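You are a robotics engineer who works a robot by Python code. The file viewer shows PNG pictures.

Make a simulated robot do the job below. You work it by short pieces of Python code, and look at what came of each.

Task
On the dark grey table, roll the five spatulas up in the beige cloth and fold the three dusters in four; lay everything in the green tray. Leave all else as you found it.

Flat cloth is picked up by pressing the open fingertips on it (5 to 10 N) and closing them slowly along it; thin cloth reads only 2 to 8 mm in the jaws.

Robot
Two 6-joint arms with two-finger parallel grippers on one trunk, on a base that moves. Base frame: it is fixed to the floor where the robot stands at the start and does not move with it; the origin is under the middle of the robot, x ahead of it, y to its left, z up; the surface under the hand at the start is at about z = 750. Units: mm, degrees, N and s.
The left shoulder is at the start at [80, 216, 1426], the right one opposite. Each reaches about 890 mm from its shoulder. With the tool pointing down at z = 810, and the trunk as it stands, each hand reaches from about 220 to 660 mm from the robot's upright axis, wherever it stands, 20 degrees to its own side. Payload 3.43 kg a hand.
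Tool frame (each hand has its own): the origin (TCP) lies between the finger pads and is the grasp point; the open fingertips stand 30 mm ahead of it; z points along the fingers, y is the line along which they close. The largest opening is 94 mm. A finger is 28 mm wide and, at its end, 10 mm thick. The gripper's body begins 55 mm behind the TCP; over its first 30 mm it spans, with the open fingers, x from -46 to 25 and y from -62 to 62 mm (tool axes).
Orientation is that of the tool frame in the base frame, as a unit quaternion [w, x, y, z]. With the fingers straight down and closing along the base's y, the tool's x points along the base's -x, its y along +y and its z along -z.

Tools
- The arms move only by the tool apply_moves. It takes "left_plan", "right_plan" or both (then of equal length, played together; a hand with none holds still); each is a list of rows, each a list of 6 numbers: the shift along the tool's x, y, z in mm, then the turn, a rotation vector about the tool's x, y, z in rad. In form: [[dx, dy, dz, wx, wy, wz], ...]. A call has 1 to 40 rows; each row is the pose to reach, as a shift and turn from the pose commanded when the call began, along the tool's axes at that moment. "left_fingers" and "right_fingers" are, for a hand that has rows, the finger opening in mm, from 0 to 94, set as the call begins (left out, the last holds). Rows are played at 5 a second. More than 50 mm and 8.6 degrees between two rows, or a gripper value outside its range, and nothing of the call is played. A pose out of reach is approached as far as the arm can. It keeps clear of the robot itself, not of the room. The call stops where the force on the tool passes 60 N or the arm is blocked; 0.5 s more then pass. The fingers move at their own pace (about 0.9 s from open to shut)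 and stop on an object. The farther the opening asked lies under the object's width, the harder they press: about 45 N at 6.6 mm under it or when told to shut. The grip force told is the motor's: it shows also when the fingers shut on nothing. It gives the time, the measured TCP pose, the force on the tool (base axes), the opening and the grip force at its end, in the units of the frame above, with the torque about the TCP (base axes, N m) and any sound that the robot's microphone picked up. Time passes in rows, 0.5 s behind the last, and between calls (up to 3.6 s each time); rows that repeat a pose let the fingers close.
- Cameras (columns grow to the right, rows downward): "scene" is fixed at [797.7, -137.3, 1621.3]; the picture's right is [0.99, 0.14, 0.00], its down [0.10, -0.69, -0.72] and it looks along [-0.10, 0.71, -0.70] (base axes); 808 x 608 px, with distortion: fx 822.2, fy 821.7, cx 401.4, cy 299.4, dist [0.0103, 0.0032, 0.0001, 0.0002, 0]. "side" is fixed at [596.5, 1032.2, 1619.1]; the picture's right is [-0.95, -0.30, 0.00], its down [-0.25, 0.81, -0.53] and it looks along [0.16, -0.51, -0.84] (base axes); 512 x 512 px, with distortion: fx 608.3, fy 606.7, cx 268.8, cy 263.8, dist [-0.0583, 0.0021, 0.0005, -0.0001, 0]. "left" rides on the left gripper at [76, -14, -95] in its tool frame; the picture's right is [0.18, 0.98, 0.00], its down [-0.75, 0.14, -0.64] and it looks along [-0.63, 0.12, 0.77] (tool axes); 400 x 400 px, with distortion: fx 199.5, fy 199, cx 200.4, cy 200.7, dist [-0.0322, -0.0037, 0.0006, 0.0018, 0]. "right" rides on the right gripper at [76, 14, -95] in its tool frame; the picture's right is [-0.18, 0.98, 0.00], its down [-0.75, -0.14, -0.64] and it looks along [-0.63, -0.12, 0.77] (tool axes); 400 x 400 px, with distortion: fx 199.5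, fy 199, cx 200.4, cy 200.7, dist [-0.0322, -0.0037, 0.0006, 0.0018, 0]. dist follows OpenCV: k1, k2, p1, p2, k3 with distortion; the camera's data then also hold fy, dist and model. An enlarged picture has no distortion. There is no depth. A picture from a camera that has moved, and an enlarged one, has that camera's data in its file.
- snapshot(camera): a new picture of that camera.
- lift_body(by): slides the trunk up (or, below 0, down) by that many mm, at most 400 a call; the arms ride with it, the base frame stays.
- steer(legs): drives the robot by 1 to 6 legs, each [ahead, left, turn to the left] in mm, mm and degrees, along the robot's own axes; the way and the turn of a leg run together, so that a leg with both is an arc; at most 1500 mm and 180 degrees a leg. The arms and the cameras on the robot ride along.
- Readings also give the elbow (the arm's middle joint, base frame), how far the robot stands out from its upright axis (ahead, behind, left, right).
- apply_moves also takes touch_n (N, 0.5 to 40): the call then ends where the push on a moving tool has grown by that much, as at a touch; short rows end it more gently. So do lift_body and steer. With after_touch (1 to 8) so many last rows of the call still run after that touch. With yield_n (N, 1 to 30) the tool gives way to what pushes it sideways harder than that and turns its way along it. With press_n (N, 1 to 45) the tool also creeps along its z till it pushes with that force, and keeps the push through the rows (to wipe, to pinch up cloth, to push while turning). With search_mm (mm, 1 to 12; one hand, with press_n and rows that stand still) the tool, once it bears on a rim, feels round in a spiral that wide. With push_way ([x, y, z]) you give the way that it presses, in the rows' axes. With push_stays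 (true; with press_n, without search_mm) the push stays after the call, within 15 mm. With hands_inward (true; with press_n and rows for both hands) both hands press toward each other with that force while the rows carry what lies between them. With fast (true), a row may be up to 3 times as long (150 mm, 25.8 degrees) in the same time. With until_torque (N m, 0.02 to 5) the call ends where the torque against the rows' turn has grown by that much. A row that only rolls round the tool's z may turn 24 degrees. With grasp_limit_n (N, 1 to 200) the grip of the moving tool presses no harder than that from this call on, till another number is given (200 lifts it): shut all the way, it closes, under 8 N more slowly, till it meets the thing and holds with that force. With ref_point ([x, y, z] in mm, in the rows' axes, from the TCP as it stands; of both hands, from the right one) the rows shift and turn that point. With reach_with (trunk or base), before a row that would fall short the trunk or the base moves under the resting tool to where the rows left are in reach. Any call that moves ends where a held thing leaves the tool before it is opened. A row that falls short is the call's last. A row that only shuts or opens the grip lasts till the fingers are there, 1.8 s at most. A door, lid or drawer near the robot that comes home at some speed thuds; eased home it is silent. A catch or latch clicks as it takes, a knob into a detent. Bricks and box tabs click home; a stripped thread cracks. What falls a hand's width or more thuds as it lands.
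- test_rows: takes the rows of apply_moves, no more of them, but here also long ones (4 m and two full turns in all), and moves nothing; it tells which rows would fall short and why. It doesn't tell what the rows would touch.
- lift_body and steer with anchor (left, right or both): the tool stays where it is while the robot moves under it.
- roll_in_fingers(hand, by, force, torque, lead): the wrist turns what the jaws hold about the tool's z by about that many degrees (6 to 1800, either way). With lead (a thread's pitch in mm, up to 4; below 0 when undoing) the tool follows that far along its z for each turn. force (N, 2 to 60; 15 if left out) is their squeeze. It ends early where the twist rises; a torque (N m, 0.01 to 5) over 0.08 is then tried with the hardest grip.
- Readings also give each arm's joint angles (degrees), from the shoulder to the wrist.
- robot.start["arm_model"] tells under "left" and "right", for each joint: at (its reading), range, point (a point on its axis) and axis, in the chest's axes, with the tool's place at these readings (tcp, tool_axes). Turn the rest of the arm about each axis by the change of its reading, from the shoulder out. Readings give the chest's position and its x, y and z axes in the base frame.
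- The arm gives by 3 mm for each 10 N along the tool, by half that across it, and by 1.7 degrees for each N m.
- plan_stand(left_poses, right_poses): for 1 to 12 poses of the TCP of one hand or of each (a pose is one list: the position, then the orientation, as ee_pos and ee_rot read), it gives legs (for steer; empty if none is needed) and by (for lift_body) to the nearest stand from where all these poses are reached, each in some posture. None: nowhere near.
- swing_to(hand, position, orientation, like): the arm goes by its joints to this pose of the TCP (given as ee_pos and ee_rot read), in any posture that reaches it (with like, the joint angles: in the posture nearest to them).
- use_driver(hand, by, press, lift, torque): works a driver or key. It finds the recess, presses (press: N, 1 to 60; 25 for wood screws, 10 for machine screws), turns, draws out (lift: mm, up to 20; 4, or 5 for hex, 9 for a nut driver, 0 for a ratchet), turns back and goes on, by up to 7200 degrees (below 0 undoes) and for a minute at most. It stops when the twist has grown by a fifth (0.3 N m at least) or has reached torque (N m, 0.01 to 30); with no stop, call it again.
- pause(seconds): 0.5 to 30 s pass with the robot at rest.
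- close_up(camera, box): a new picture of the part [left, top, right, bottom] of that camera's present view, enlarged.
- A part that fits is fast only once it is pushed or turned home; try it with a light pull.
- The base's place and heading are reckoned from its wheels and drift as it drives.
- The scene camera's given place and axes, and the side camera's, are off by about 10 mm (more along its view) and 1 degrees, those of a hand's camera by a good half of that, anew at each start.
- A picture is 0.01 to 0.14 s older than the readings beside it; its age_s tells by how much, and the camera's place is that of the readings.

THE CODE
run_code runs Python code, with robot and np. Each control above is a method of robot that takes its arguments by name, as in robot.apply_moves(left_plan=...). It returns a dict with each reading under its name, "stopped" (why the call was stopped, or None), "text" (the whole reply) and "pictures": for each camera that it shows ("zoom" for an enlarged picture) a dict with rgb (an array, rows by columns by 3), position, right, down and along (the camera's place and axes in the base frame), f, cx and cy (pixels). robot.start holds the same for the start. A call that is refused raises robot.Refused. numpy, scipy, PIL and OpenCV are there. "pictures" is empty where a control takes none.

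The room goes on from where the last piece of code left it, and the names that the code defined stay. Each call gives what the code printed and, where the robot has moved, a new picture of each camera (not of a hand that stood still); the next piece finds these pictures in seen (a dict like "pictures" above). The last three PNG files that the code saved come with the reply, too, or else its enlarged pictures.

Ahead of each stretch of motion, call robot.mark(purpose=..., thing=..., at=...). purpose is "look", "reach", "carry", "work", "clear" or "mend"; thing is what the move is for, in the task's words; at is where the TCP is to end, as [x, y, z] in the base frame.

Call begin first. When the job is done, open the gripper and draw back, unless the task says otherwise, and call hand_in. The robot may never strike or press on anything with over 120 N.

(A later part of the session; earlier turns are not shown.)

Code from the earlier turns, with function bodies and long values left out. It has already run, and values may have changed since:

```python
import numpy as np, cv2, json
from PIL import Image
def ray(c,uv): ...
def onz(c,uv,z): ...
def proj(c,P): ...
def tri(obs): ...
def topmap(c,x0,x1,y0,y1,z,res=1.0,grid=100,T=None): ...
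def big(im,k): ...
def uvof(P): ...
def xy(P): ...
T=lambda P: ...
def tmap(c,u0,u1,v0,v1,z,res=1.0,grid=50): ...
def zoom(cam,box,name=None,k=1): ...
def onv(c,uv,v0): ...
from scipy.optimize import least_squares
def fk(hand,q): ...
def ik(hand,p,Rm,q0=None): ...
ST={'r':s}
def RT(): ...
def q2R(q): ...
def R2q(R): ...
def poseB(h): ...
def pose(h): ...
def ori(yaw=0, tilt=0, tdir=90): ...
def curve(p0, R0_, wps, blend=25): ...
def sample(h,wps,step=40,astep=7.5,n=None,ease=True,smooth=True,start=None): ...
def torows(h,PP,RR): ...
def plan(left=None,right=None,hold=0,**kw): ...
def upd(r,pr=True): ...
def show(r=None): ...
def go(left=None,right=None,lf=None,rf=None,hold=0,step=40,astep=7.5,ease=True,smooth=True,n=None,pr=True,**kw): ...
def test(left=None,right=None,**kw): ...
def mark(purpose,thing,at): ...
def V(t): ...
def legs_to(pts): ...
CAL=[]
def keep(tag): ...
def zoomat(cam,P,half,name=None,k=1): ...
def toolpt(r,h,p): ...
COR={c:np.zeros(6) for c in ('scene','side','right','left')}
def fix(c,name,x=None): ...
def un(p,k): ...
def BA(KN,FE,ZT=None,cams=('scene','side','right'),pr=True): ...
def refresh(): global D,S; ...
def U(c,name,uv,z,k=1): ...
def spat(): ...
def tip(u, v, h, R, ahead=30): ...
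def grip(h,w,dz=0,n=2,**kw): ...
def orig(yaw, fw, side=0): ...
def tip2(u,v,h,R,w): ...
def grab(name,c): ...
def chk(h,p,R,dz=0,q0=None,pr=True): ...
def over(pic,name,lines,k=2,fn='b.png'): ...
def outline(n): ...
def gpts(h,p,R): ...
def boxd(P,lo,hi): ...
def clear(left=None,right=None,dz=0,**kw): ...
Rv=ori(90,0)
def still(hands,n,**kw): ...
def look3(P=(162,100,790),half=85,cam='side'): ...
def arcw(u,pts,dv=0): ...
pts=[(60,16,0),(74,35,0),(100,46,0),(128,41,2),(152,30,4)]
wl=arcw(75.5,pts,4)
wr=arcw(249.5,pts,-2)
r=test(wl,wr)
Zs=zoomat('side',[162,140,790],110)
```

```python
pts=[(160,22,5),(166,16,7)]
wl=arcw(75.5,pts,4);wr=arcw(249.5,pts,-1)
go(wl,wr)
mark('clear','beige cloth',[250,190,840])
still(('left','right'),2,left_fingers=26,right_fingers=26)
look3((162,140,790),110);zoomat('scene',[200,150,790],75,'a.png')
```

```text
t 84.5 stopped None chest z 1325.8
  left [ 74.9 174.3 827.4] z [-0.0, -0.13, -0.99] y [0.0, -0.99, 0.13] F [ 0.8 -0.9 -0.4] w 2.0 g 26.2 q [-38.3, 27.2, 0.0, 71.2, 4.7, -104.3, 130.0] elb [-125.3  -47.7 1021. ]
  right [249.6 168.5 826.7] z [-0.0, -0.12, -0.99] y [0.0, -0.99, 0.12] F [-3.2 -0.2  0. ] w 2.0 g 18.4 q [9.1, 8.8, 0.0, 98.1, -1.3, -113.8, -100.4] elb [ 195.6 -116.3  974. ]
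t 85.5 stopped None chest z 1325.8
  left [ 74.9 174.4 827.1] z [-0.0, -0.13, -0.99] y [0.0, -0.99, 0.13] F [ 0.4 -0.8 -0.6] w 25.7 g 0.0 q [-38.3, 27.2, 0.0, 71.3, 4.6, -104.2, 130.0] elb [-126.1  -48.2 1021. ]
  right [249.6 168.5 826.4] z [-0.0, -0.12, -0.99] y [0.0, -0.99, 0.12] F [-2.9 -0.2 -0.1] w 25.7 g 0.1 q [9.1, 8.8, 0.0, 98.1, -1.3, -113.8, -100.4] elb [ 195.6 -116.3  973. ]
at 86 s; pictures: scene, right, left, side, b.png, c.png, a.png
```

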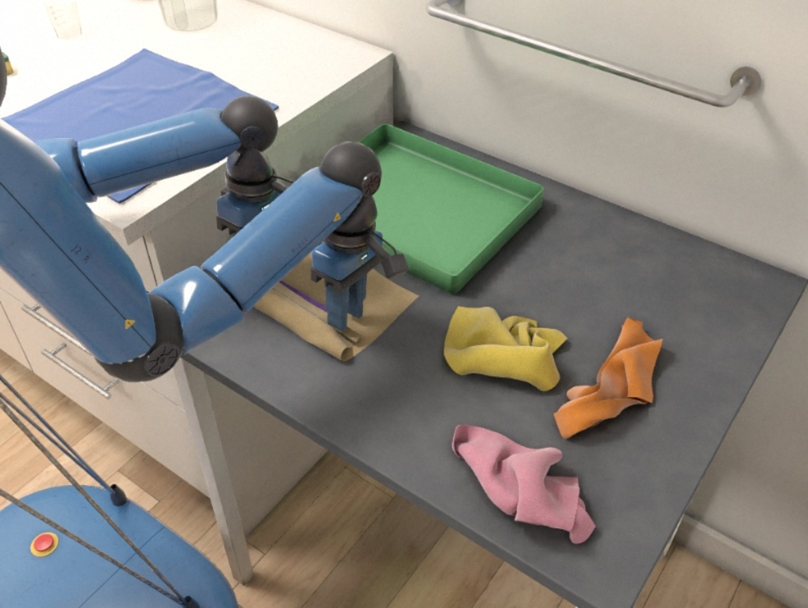

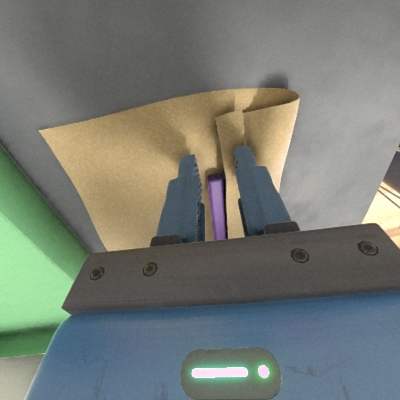

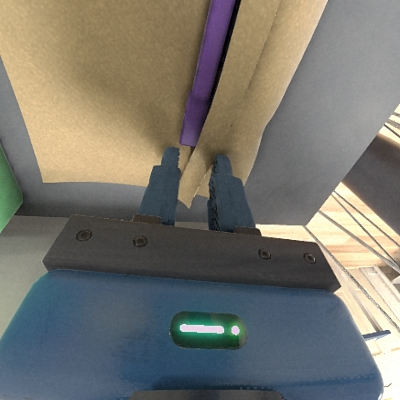

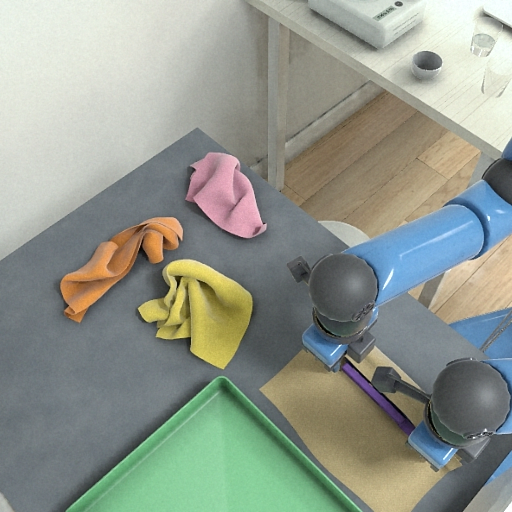

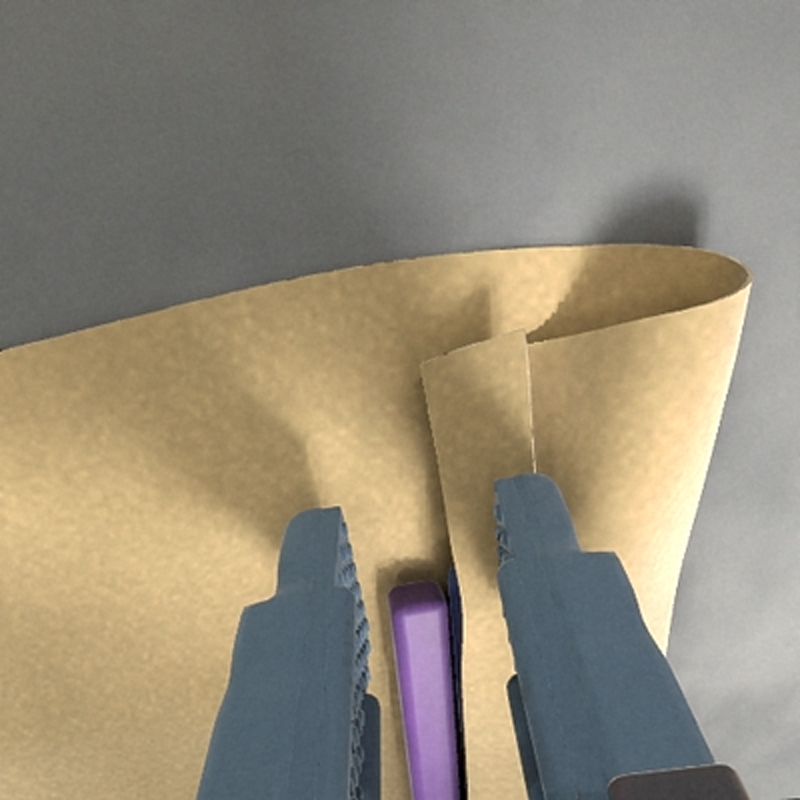

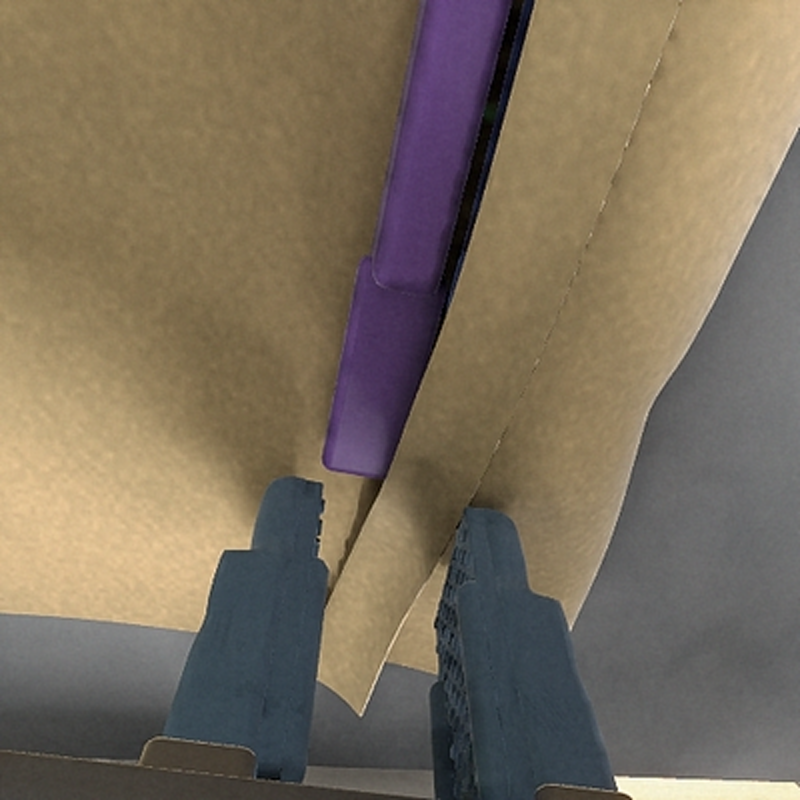

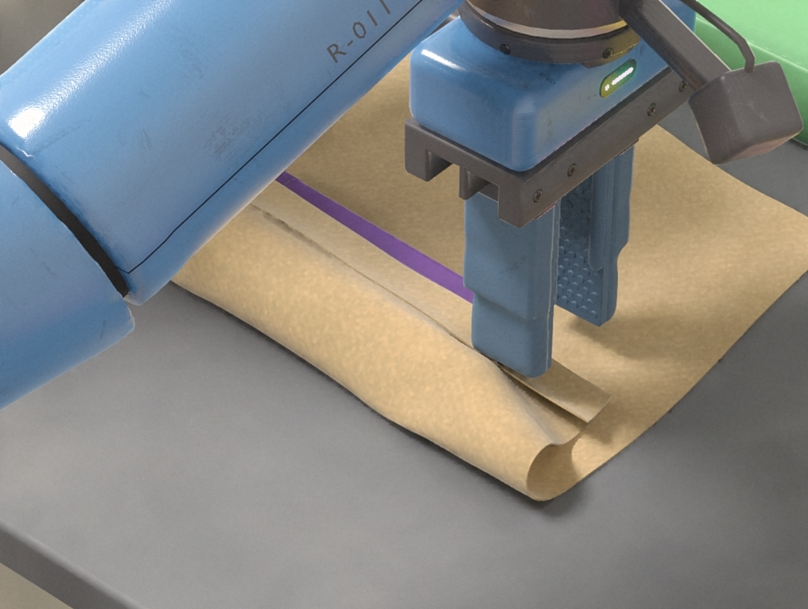

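```python
za=zoom('scene',[290,305,380,372],'a.png');zr=zoom('right',[190,80,300,190],'b.png',2);zs=zoom('side',[330,340,490,500],'c.png',1.7)
```

```text
at 86 s; pictures: a.png, b.png, c.png
```

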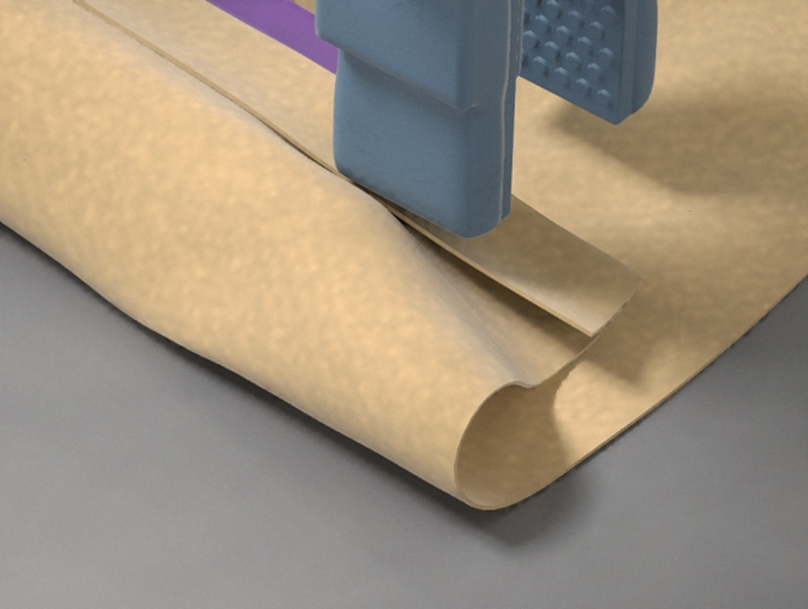

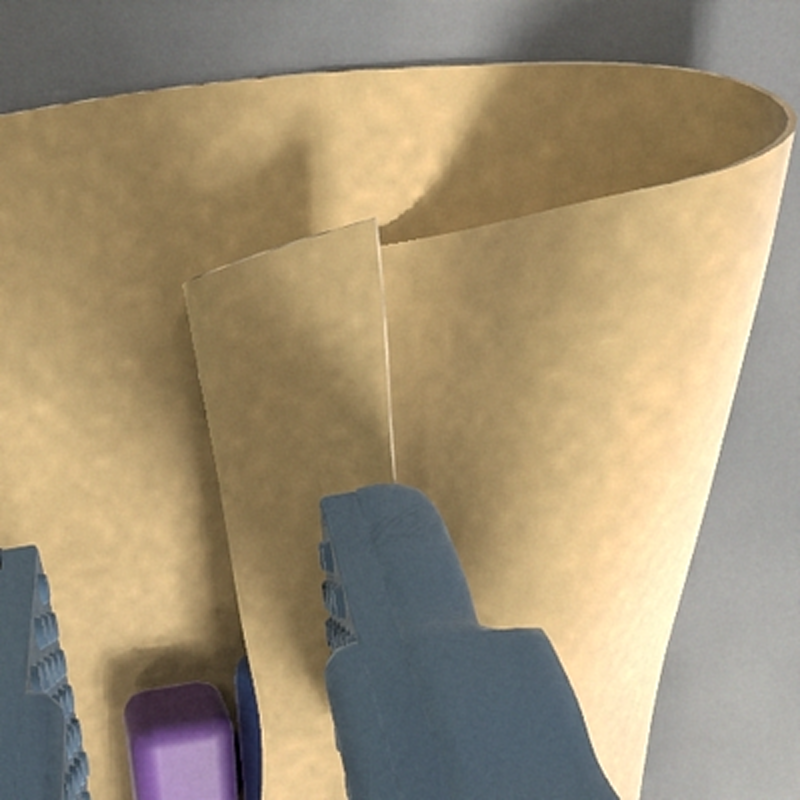

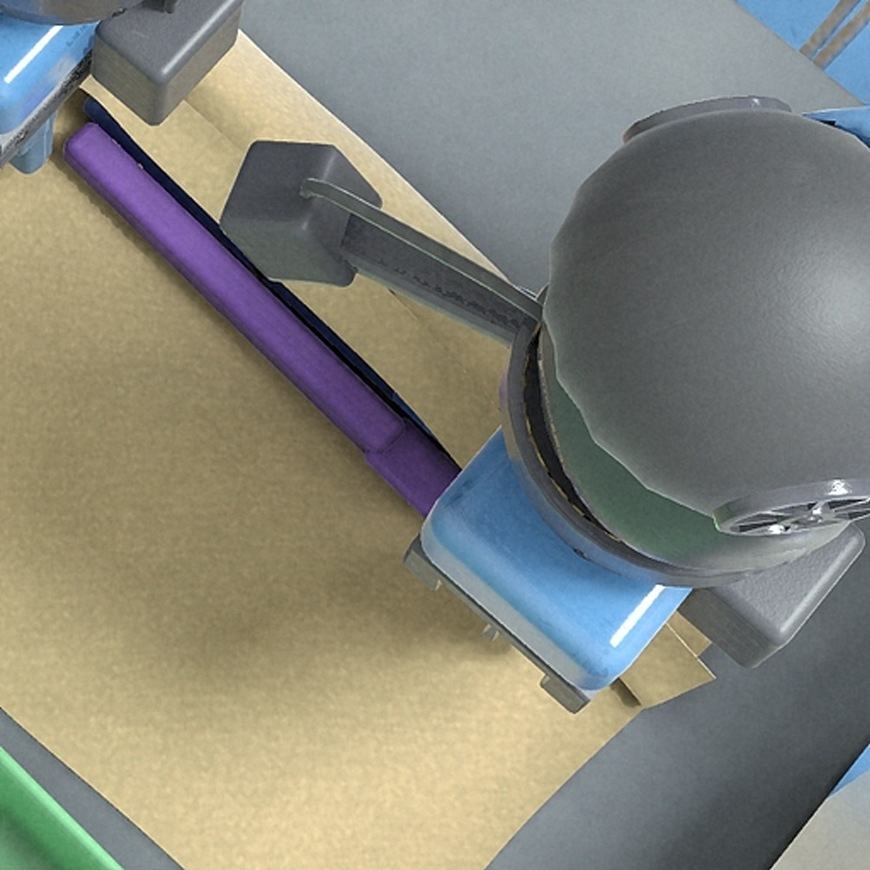

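```python
def T3(*obs):
    p,e=tri([(fix(c,n),un(uv,k)) for c,n,uv,k in obs]);return uvof(p)[0],e
print('R hem corner',T3((za,'scene',(594,335),1),(zr,'right',(376,218),2)),'crease',T3((za,'scene',(643,283),1),(zr,'right',(184,288),2)))
zl2=zoom('left',[100,30,300,230])
# left camera: fingers + purple blade end + hem corner
KNl=[]
for t,uv in zip([(14,13,30),(14,-13,30)],[(468,508),(322,481)]): KNl.append((zl2,un(uv,2),toolpt(ST['r'],'left',t)[0]))
def f(x):
    r=[]
    for c,uv,P in KNl: r+=list(proj(fix(c,'left',x),P)[0]-uv)
    # hem corner/crease end must meet side rays
    for a,b in (((361,716),(716,677)),):
        p,e=tri([(fix(zl2,'left',x),un(a,2)),(fix(zs,'side'),un(b,1.7))]);r.append(e[0])
    # table front edge at start of pinch (v=1), seen from left cam
    c=CAL[-1]['zl']
    for uv in ((798,230),(700,440),(615,622)): r.append((uvof(onz(fix(c,'left',x),un(uv,2),780))[0,1]-1.5)/1.0)
    return np.r_[r,x/np.array([6,6,6,.6,.6,.6])]
print(CAL[-1]['tag'])
sol=least_squares(f,np.zeros(6));COR['left']=sol.x;print(sol.x,sol.fun)
print('L hem corner',T3((zl2,'left',(361,716),2),(zs,'side',(716,677),1.7)))
print('L hem edge',U(zl2,'left',[(470,505),(535,365),(680,5)],795,2),'crease',U(zl2,'left',[(335,590),(385,478),(450,300),(535,5)],793,2))
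print('purple',U(zl2,'left',[(325,462),(420,5)],791,2),U(zr,'right',[(128,705),(225,700)],791,2))
print('R hem edge',U(zr,'right',[(394,480)],794,2))
```

```text
R hem corner (array([284.5, 144.5, 789.9]), [1.1, 1.1]) crease (array([280.6, 161.3, 784.6]), [1.2, 1.2])
edge
[ 1.9  4.5 -9.  -0.2  0.7  0.4] [-3.8 -1.4  2.   0.7  0.7  0.8  1.5  2.3  0.3  0.7 -1.5 -0.3  1.2  0.7]
L hem corner (array([ 32.2, 167.7, 799.2]), [0.7, 0.7])
L hem edge [[ 87.1 154.4 795. ]
 [115.1 149.5 795. ]
 [164.7 143.8 795. ]] crease [[ 63.1 178.1 793. ]
 [ 89.8 171.9 793. ]
 [122.7 166.6 793. ]
 [160.9 163.4 793. ]]
purple [[ 90.6 183.5 791. ]
 [157.9 178.7 791. ]] [[240.2 173.1 791. ]
 [238.3 162.8 791. ]]
R hem edge [[260.8 144.5 794. ]]
at 86 s; pictures: 170_zoom.png
```

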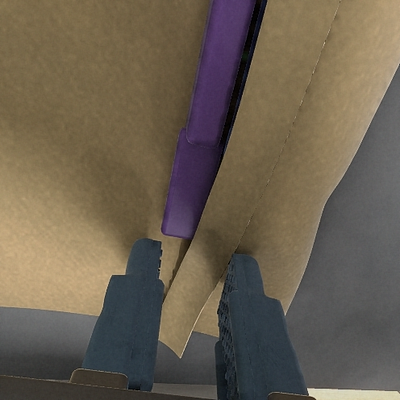

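```python
def fw(u,vin,h,step=10): return (tip(u,vin+13,h,Rv),Rv,step)
wl=[fw(64,149,20),fw(60,148,9),fw(60,168,8),fw(60,196,7)]
wr=[fw(262,138,19),fw(266,137,6),fw(266,155,5),fw(266,184,5)]
clear(wl,wr);r=test(wl,wr)
if 'short' not in r['text']:
    mark('mend','beige cloth (open the doubled hem)',wr[-1][0])
    go(wl,wr)
    look3((162,140,790),110);zoomat('scene',[200,150,790],75,'a.png')
```

```text
{'left ik': 0, 'left j6': -104, 'left j7': 131, 'left counter': 26, 'left table': 80, 'right ik': 0, 'right j6': -113, 'right j7': 103, 'right table': 78, 'arms': 30}
every row is in reach
t 88.0 stopped None chest z 1325.8
  left [ 60.5 208.4 816.8] z [-0.0, 0.0, -1.0] y [0.0, -1.0, -0.0] F [ 1.1  0.4 -0.4] w 25.7 g 0.1 q [-36.5, 26.6, 0.0, 70.7, 0.0, -97.2, 127.2] elb [-132.9  -46.3 1018. ]
  right [266.2 196.9 815.2] z [-0.0, -0.0, -1.0] y [0.0, -1.0, 0.0] F [-1.  -0.8  0.8] w 25.7 g 0.1 q [11.3, 9.7, 0.0, 95.1, 0.1, -105.1, -102.1] elb [ 200.7 -111.2  975. ]
at 88 s; pictures: scene, right, left, side, b.png, c.png, a.png
```

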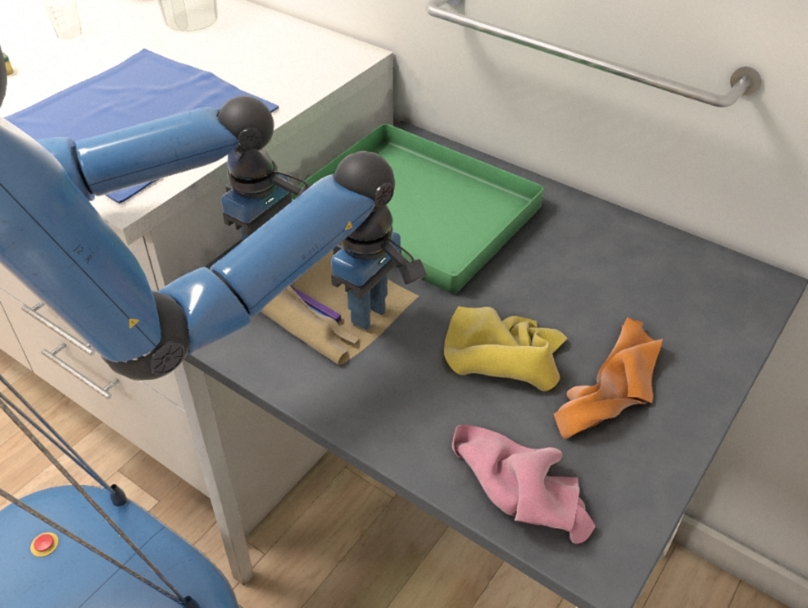

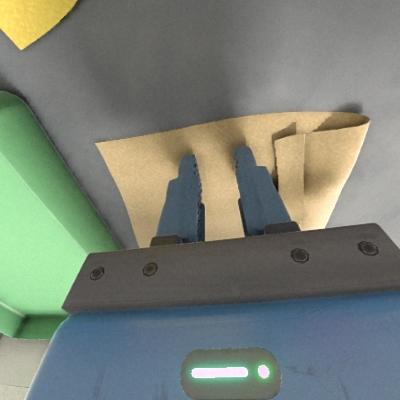

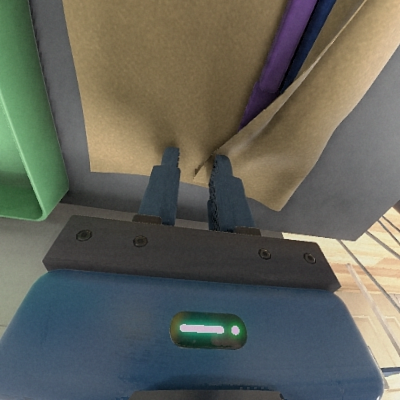

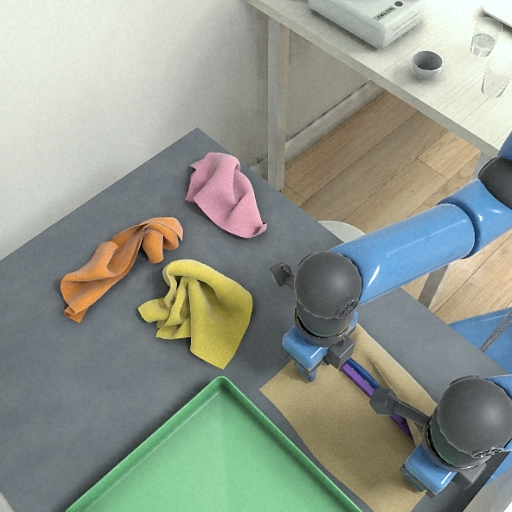

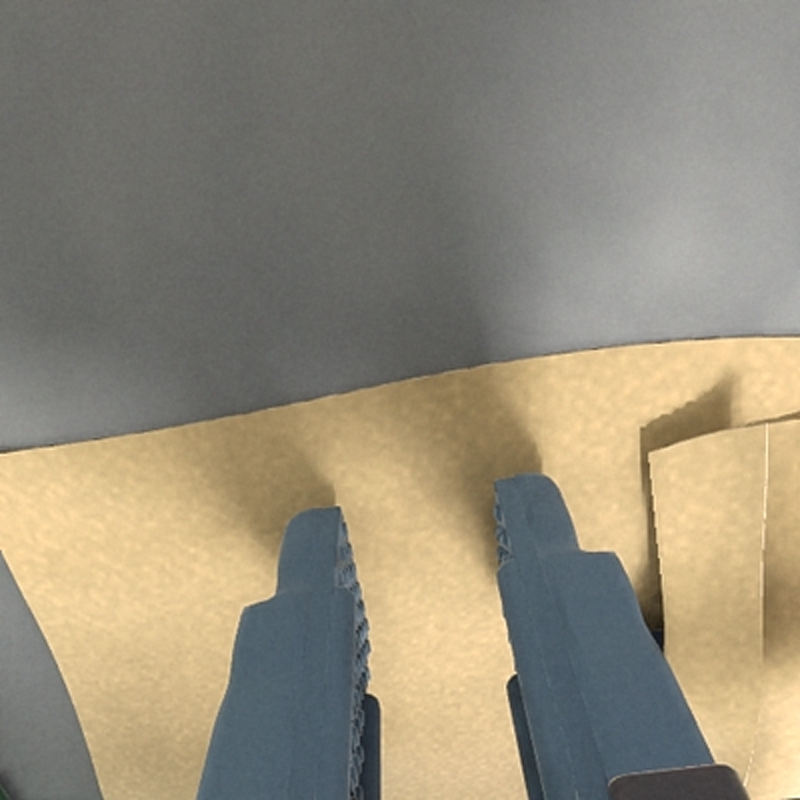

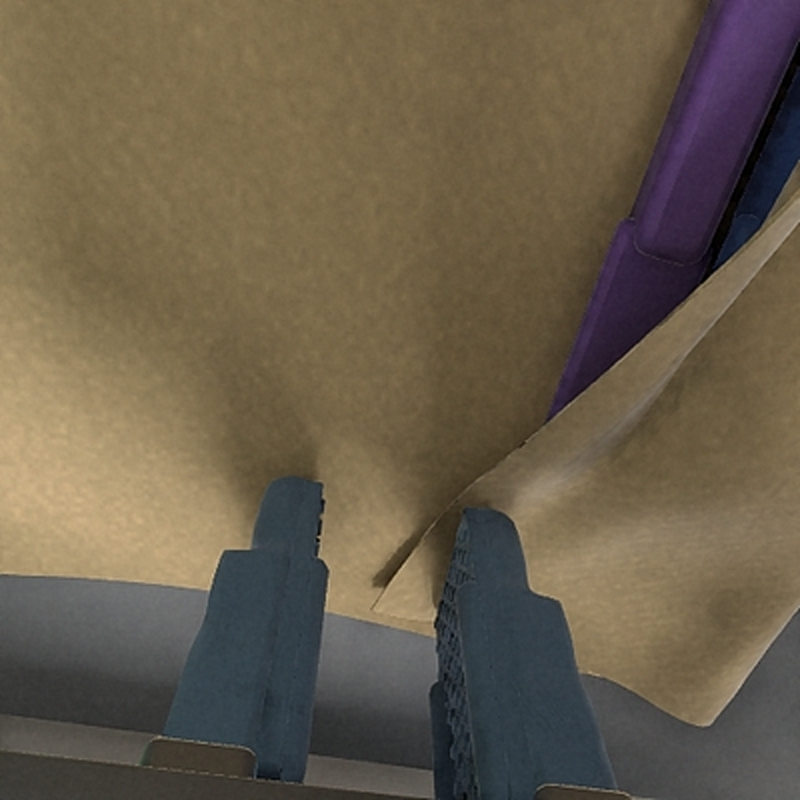

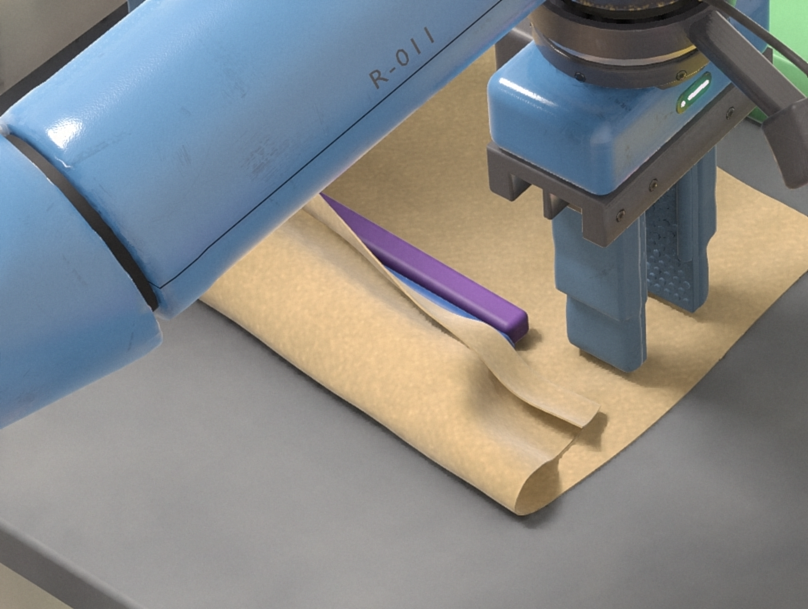

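```python
za=zoom('scene',[270,280,390,370],'a.png');zs=zoom('side',[310,320,460,470],'c.png',1.7)
Image.fromarray(tmap(fix(zs,'side'),100,320,80,240,795,0.25,20)).save('b.png')
```

```text
at 88 s; pictures: a.png, c.png, b.png
```

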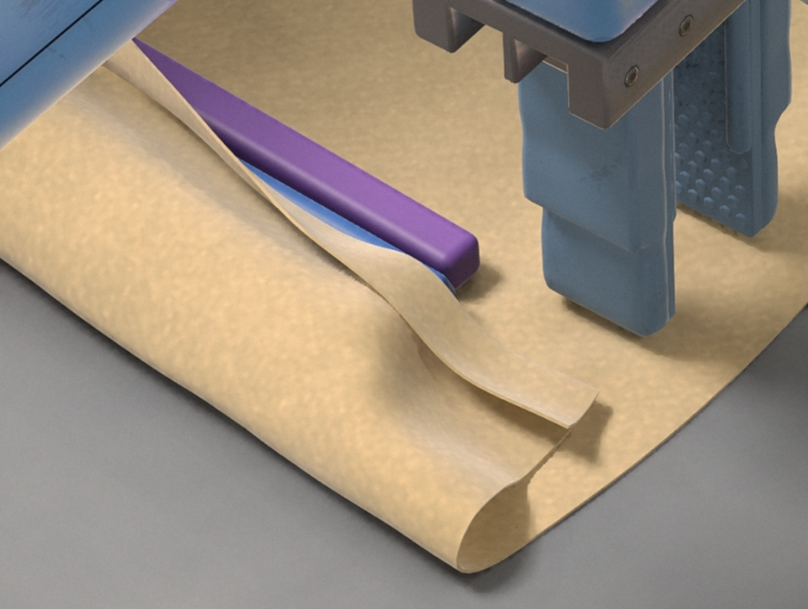

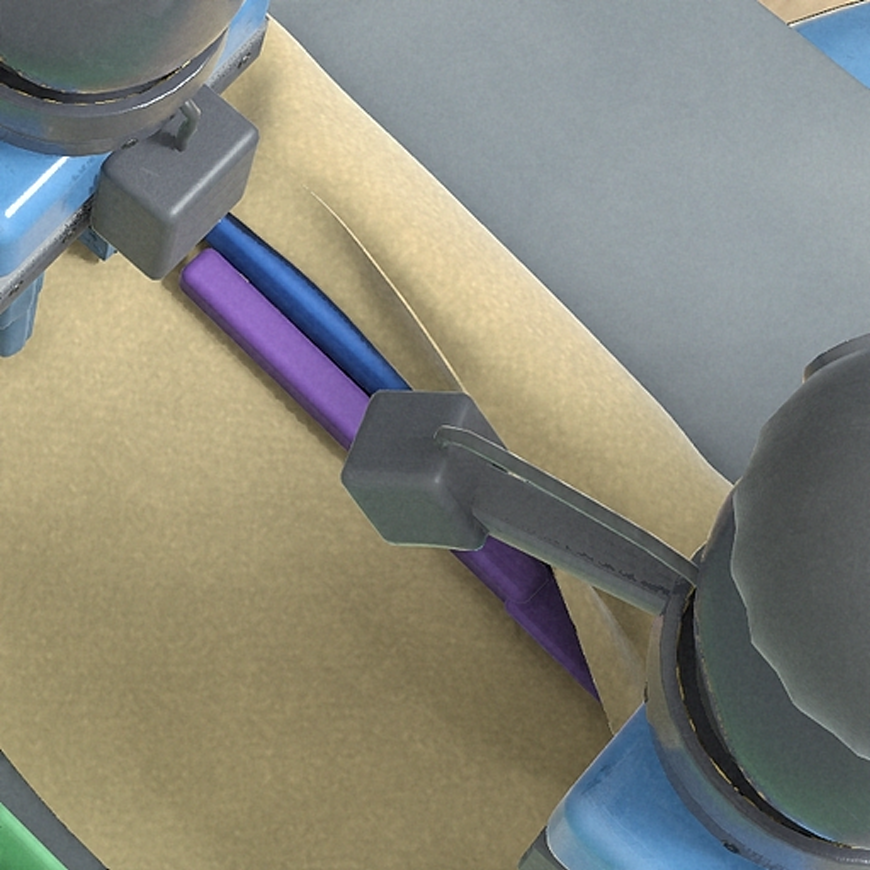

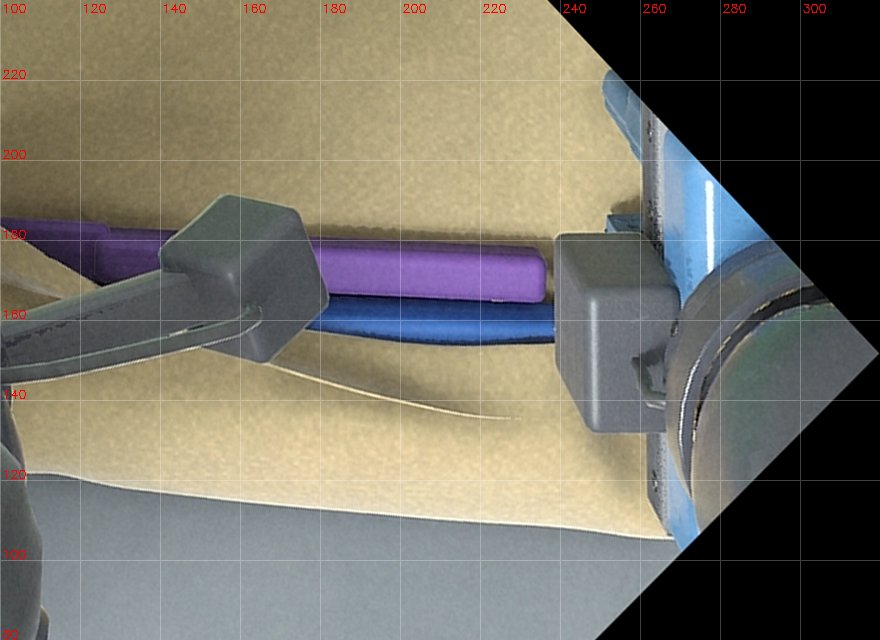

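```python
def curve3(ca,na,pa,ka,cb,nb,pb,kb,zr_=(779,860)):
    A=fix(ca,na);B=fix(cb,nb);pb=np.array([un(p,kb) for p in pb])
    t=np.linspace(0,len(pb)-1,400);Cb=np.c_[np.interp(t,range(len(pb)),pb[:,0]),np.interp(t,range(len(pb)),pb[:,1])]
    for p in pa:
        zs_=np.arange(*zr_,0.25);P=np.array([onz(A,un(p,ka),z)[0] for z in zs_]);q=proj(B,P)
        dd=np.linalg.norm(q[:,None]-Cb[None],axis=2).min(1);i=dd.argmin();print(p,uvof(P[i])[0],round(dd[i],1))
curve3(za,'scene',[(133,42),(200,122),(250,178),(300,228),(350,270),(385,297)],1,zs,'side',[(285,170),(305,188),(345,228),(385,277),(425,335),(465,392),(510,480),(553,570),(575,630),(610,730)],1.7)
```

```text
(133, 42) [153.7 160.6 810. ] 0.4
(200, 122) [180.7 150.9 809.2] 0.2
(250, 178) [199.1 145.2 808. ] 0.3
(300, 228) [215.5 141.5 806. ] 0.2
(350, 270) [230.3 139.6 804. ] 0.1
(385, 297) [238.4 140.7 800. ] 10.5
at 88 s; pictures: none, as the robot has not moved
```

```python
wl=[fw(62,200,26,25),fw(75,256,22,25)]
wr=[fw(262,182,30,25),fw(225,150,42,25),fw(192,136,34,20),fw(190,136,23,12)]
clear(wl,wr);r=test(wl,wr)
if 'short' not in r['text']:
    go(wl,wr)
    w2=[fw(192,152,20,12),fw(200,172,17,12),fw(228,178,16,14),fw(258,180,10,14),fw(272,188,6,14)]
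    go(right=w2)
    look3((162,140,790),110);zoomat('scene',[200,150,790],75,'c.png')
```

```text
{'left ik': 0, 'left j6': -100, 'left j7': 127, 'left counter': 26, 'left table': 88, 'right ik': 0, 'right j6': -113, 'right j7': 102, 'right table': 92, 'arms': 24}
every row is in reach
t 89.9 stopped None chest z 1325.8
  left [ 74.9 268.9 832.2] z [-0.0, 0.0, -1.0] y [0.0, -1.0, -0.0] F [ 0.6  0.1 -0.6] w 25.7 g 0.2 q [-34.0, 38.4, 0.0, 53.3, 0.0, -91.6, 124.8] elb [-106.2    6.4 1065. ]
  right [189.6 149.4 833.6] z [0.0, -0.0, -1.0] y [0.0, -1.0, 0.0] F [-0.9  0.4  0. ] w 25.7 g 0.4 q [0.8, 1.5, 0.0, 108.5, 0.0, -110.2, -91.6] elb [ 181.5 -160.8  965. ]
t 92.4 stopped None chest z 1325.7
  left [ 74.7 269.5 832.1] z [-0.0, 0.0, -1.0] y [0.0, -1.0, -0.0] F [ 0.8  1.4 -0.9] w 25.7 g 0.1 q [-34.0, 38.4, 0.0, 53.3, -0.1, -91.6, 124.7] elb [-106.7    7.3 1065. ]
  right [272.4 200.4 816. ] z [-0.0, 0.01, -1.0] y [-0.01, -1.0, -0.01] F [-1.7  0.2  1.2] w 25.7 g 0.1 q [12.1, 10.1, 0.0, 94.8, 0.1, -104.4, -102.4] elb [ 202.5 -110.2  976. ]
at 92 s; pictures: scene, right, left, side, a.png, b.png, c.png
```

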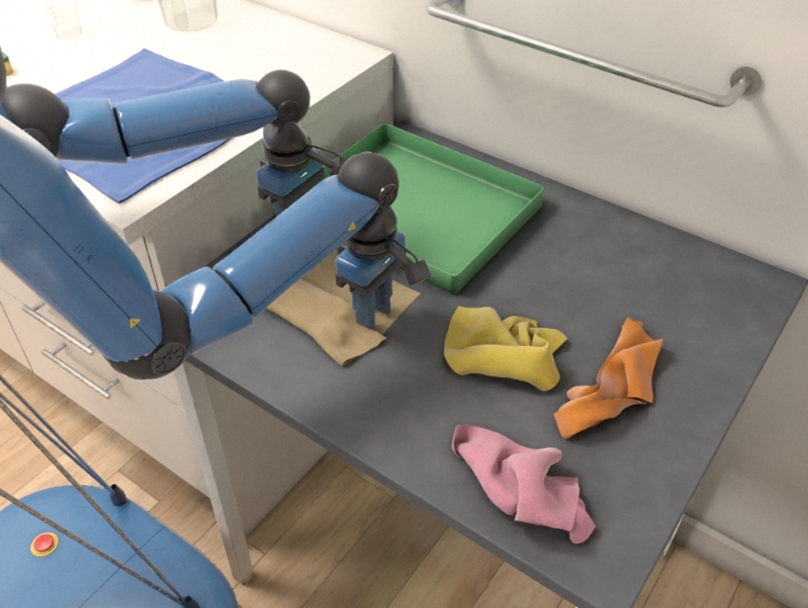

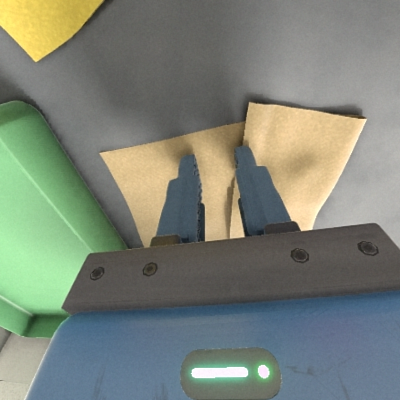

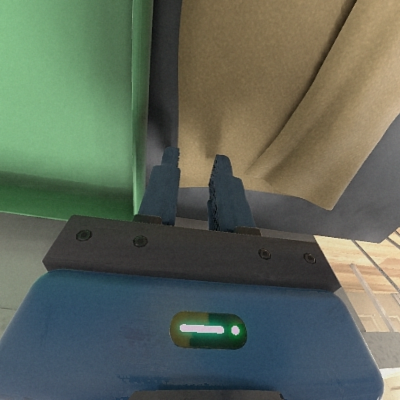

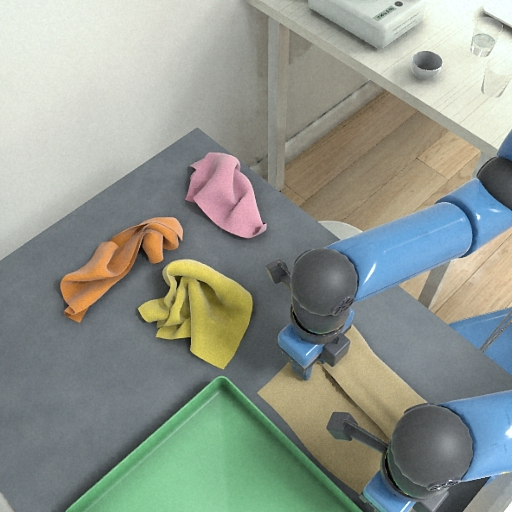

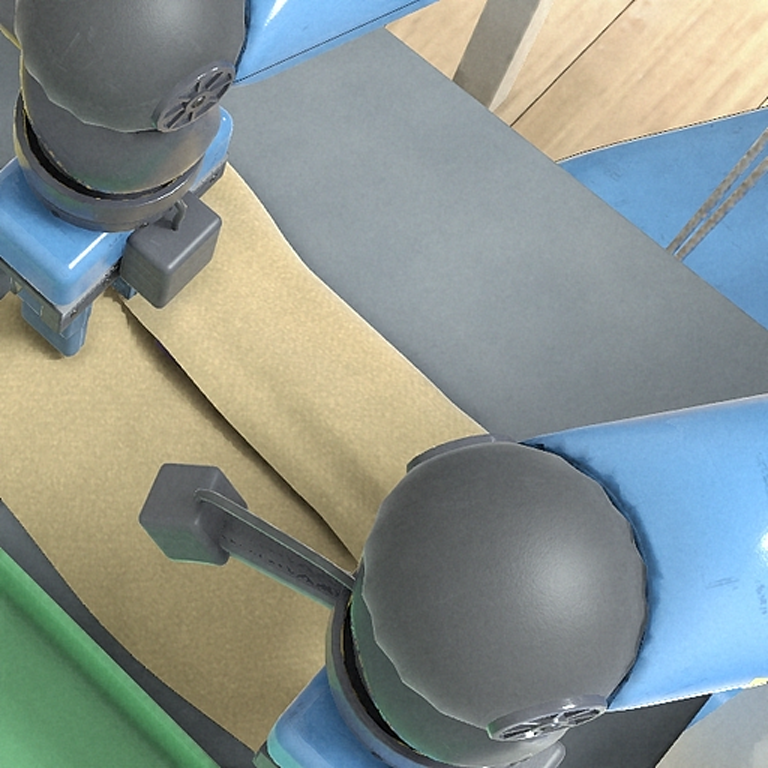

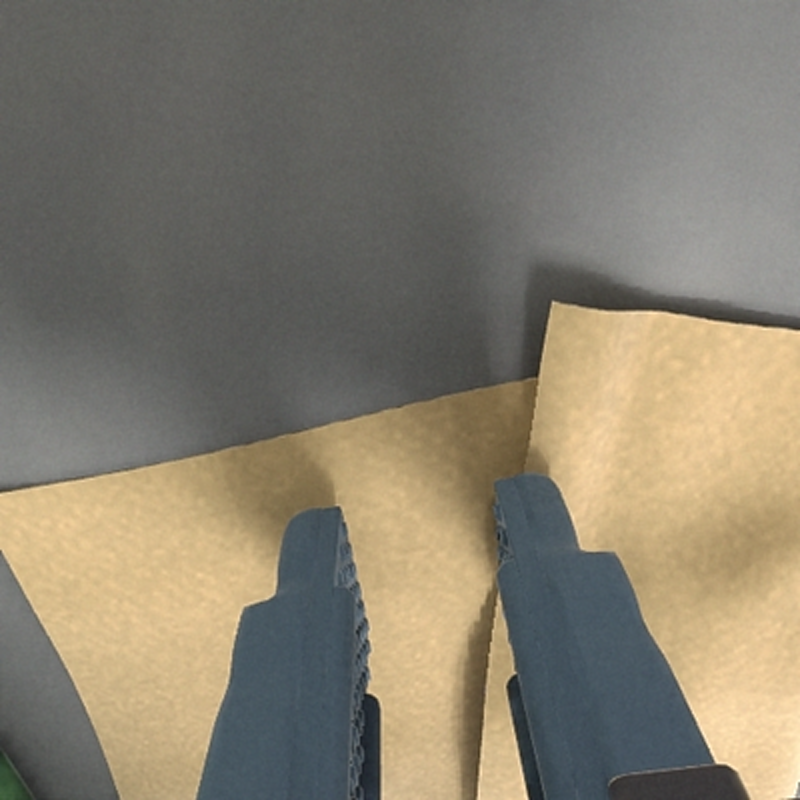

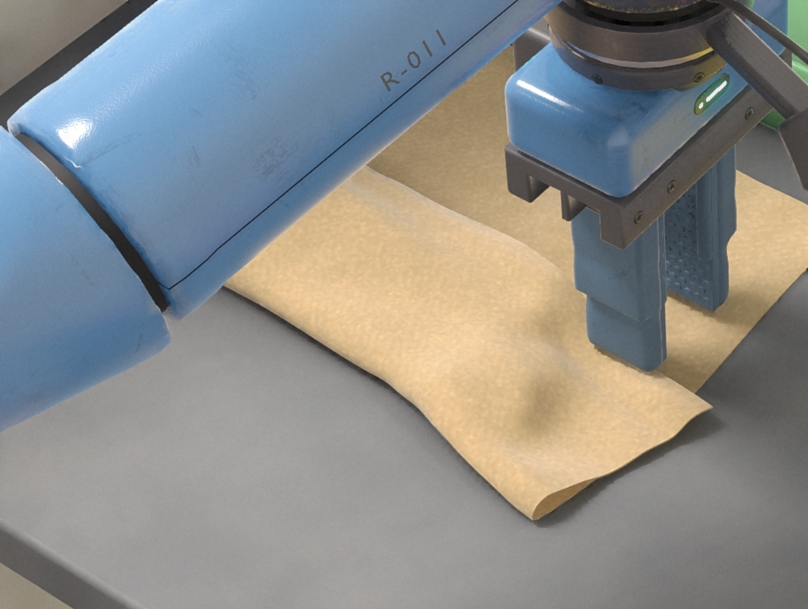

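```python
mark('reach','beige cloth (back hem)',[250,265,818])
go(right=[fw(268,192,24,20),fw(252,246,20,25)])
zr=zoom('right',[60,20,360,250]);zl=zoom('left',[100,0,400,250]);zs=zoom('side',[230,300,470,512])
Image.fromarray(tmap(fix(zr,'right'),180,340,80,320,781,0.3,20)).save('a.png')
Image.fromarray(tmap(fix(zl,'left'),0,200,80,320,781,0.3,20)).save('b.png')
Image.fromarray(tmap(fix(zs,'side'),0,340,80,320,781,0.35,20)).save('c.png')
```

```text
t 94.0 stopped None chest z 1325.8
  left [ 74.8 269.4 832.1] z [-0.0, 0.0, -1.0] y [0.0, -1.0, -0.0] F [ 0.7  1.6 -1.1] w 25.7 g 0.0 q [-34.0, 38.4, 0.0, 53.3, -0.1, -91.6, 124.7] elb [-106.7    7.3 1065. ]
  right [251.6 259.8 829.1] z [-0.0, -0.0, -1.0] y [0.0, -1.0, 0.0] F [-1.1  0.6 -1. ] w 25.7 g 0.1 q [8.0, 19.5, 0.0, 83.9, 0.1, -103.7, -98.8] elb [204.  -53.3 997. ]
at 94 s; pictures: scene, right, side, a.png, b.png, c.png
```

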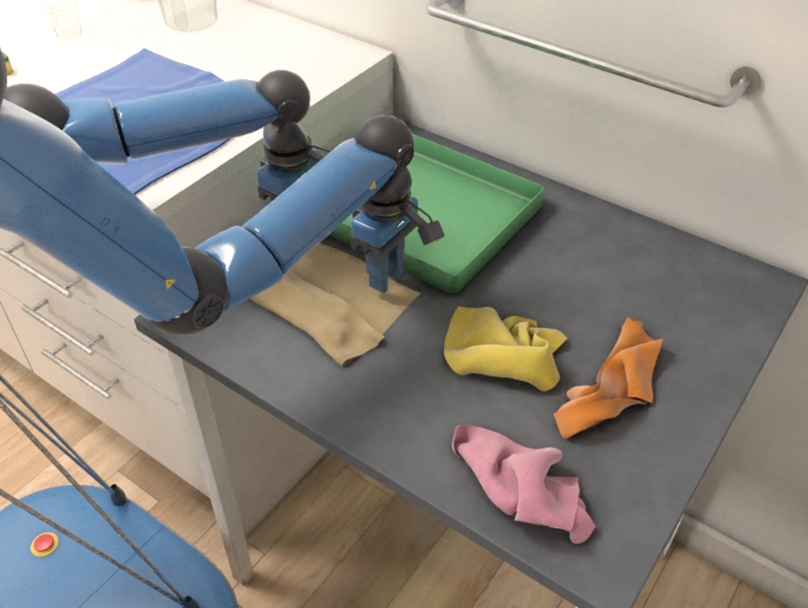

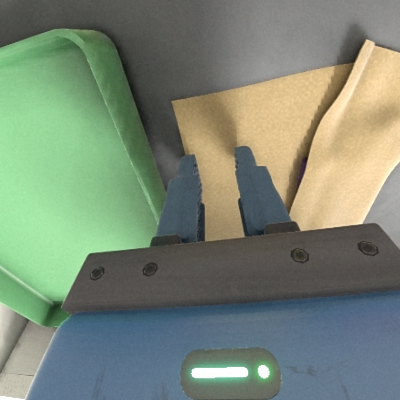

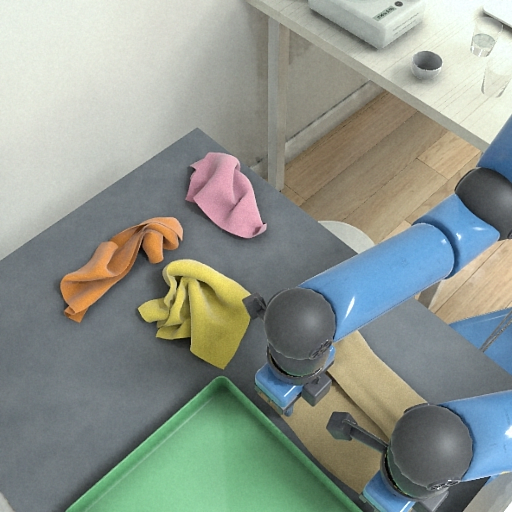

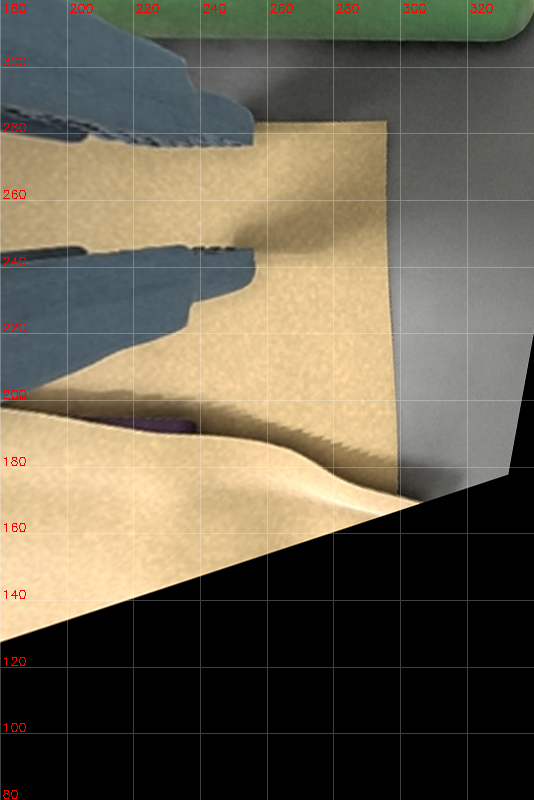

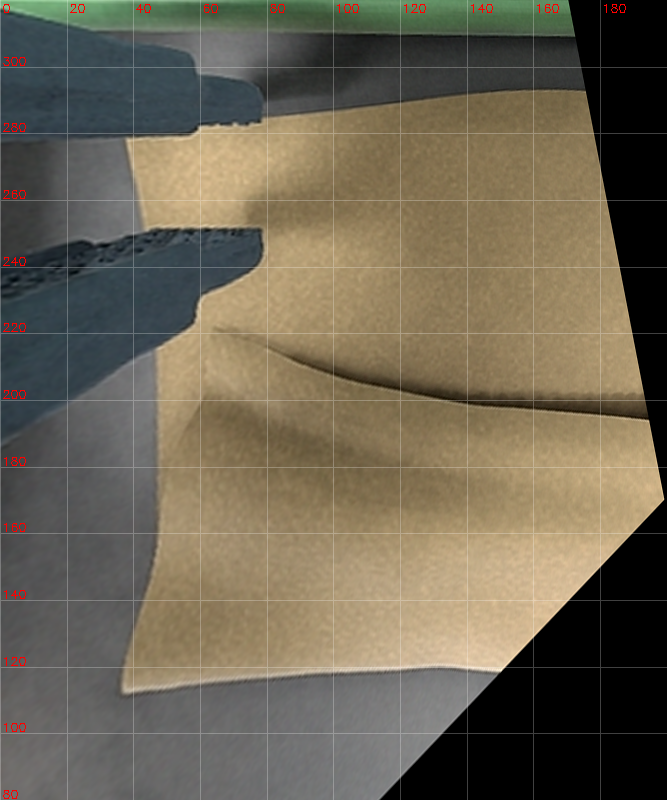

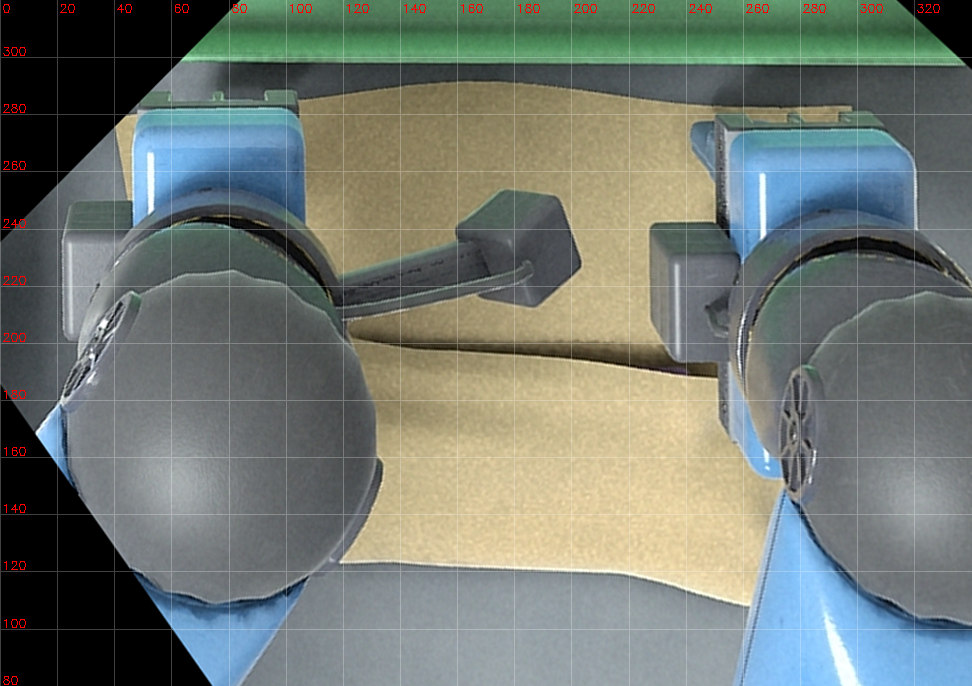

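```python
w=[(tip(240,235,42,Rv),Rv,25),(tip(180,170,44,Rv),Rv,25),(tip(165,161,26,Rv),Rv,18),(tip(165,161,3,Rv),Rv,12)]
clear(right=w);r=test(right=w)
if 'short' not in r['text']:
    mark('mend','spatulas in the beige cloth (gather the bundle)',w[-1][0])
    go(right=w,rf=90)
    still(('right',),5,right_fingers=30,grasp_limit_n=2)
    zoomat('scene',[180,160,790],75,'a.png');zoom('right',[80,10,360,250],'b.png',2);zoom('left',[200,0,400,230],'c.png',2)
```

```text
{'right ik': 0, 'right j6': -113, 'right j7': 99, 'right table': 76, 'arms': 13}
every row is in reach
t 96.3 stopped None chest z 1325.8
  left [ 74.7 269.5 832. ] z [-0.0, 0.0, -1.0] y [0.0, -1.0, -0.0] F [ 0.9  1.5 -1. ] w 25.7 g 0.0 q [-34.0, 38.4, 0.0, 53.3, -0.1, -91.6, 124.7] elb [-106.7    7.3 1065. ]
  right [165.1 160.6 812.8] z [0.01, 0.0, -1.0] y [0.0, -1.0, -0.0] F [-2.  -0.2  1.3] w 90.4 g 0.1 q [-3.2, 2.4, 0.0, 103.7, -0.3, -106.0, -87.7] elb [ 178.  -154.7  965. ]
t 101.3 stopped None chest z 1325.8
  left [ 74.7 269.5 832.1] z [-0.0, 0.0, -1.0] y [0.0, -1.0, -0.0] F [ 0.9  1.7 -1. ] w 25.7 g 0.1 q [-34.0, 38.4, 0.0, 53.3, -0.1, -91.6, 124.7] elb [-106.7    7.3 1065. ]
  right [165.3 161.  812.8] z [0.0, 0.0, -1.0] y [0.0, -1.0, -0.0] F [-0.9  0.6  0.4] w 36.6 g 3.6 q [-3.1, 2.6, 0.0, 103.6, -0.1, -106.1, -87.7] elb [ 178.  -154.7  966. ]
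at 101 s; pictures: scene, right, side, a.png, b.png, c.png
```

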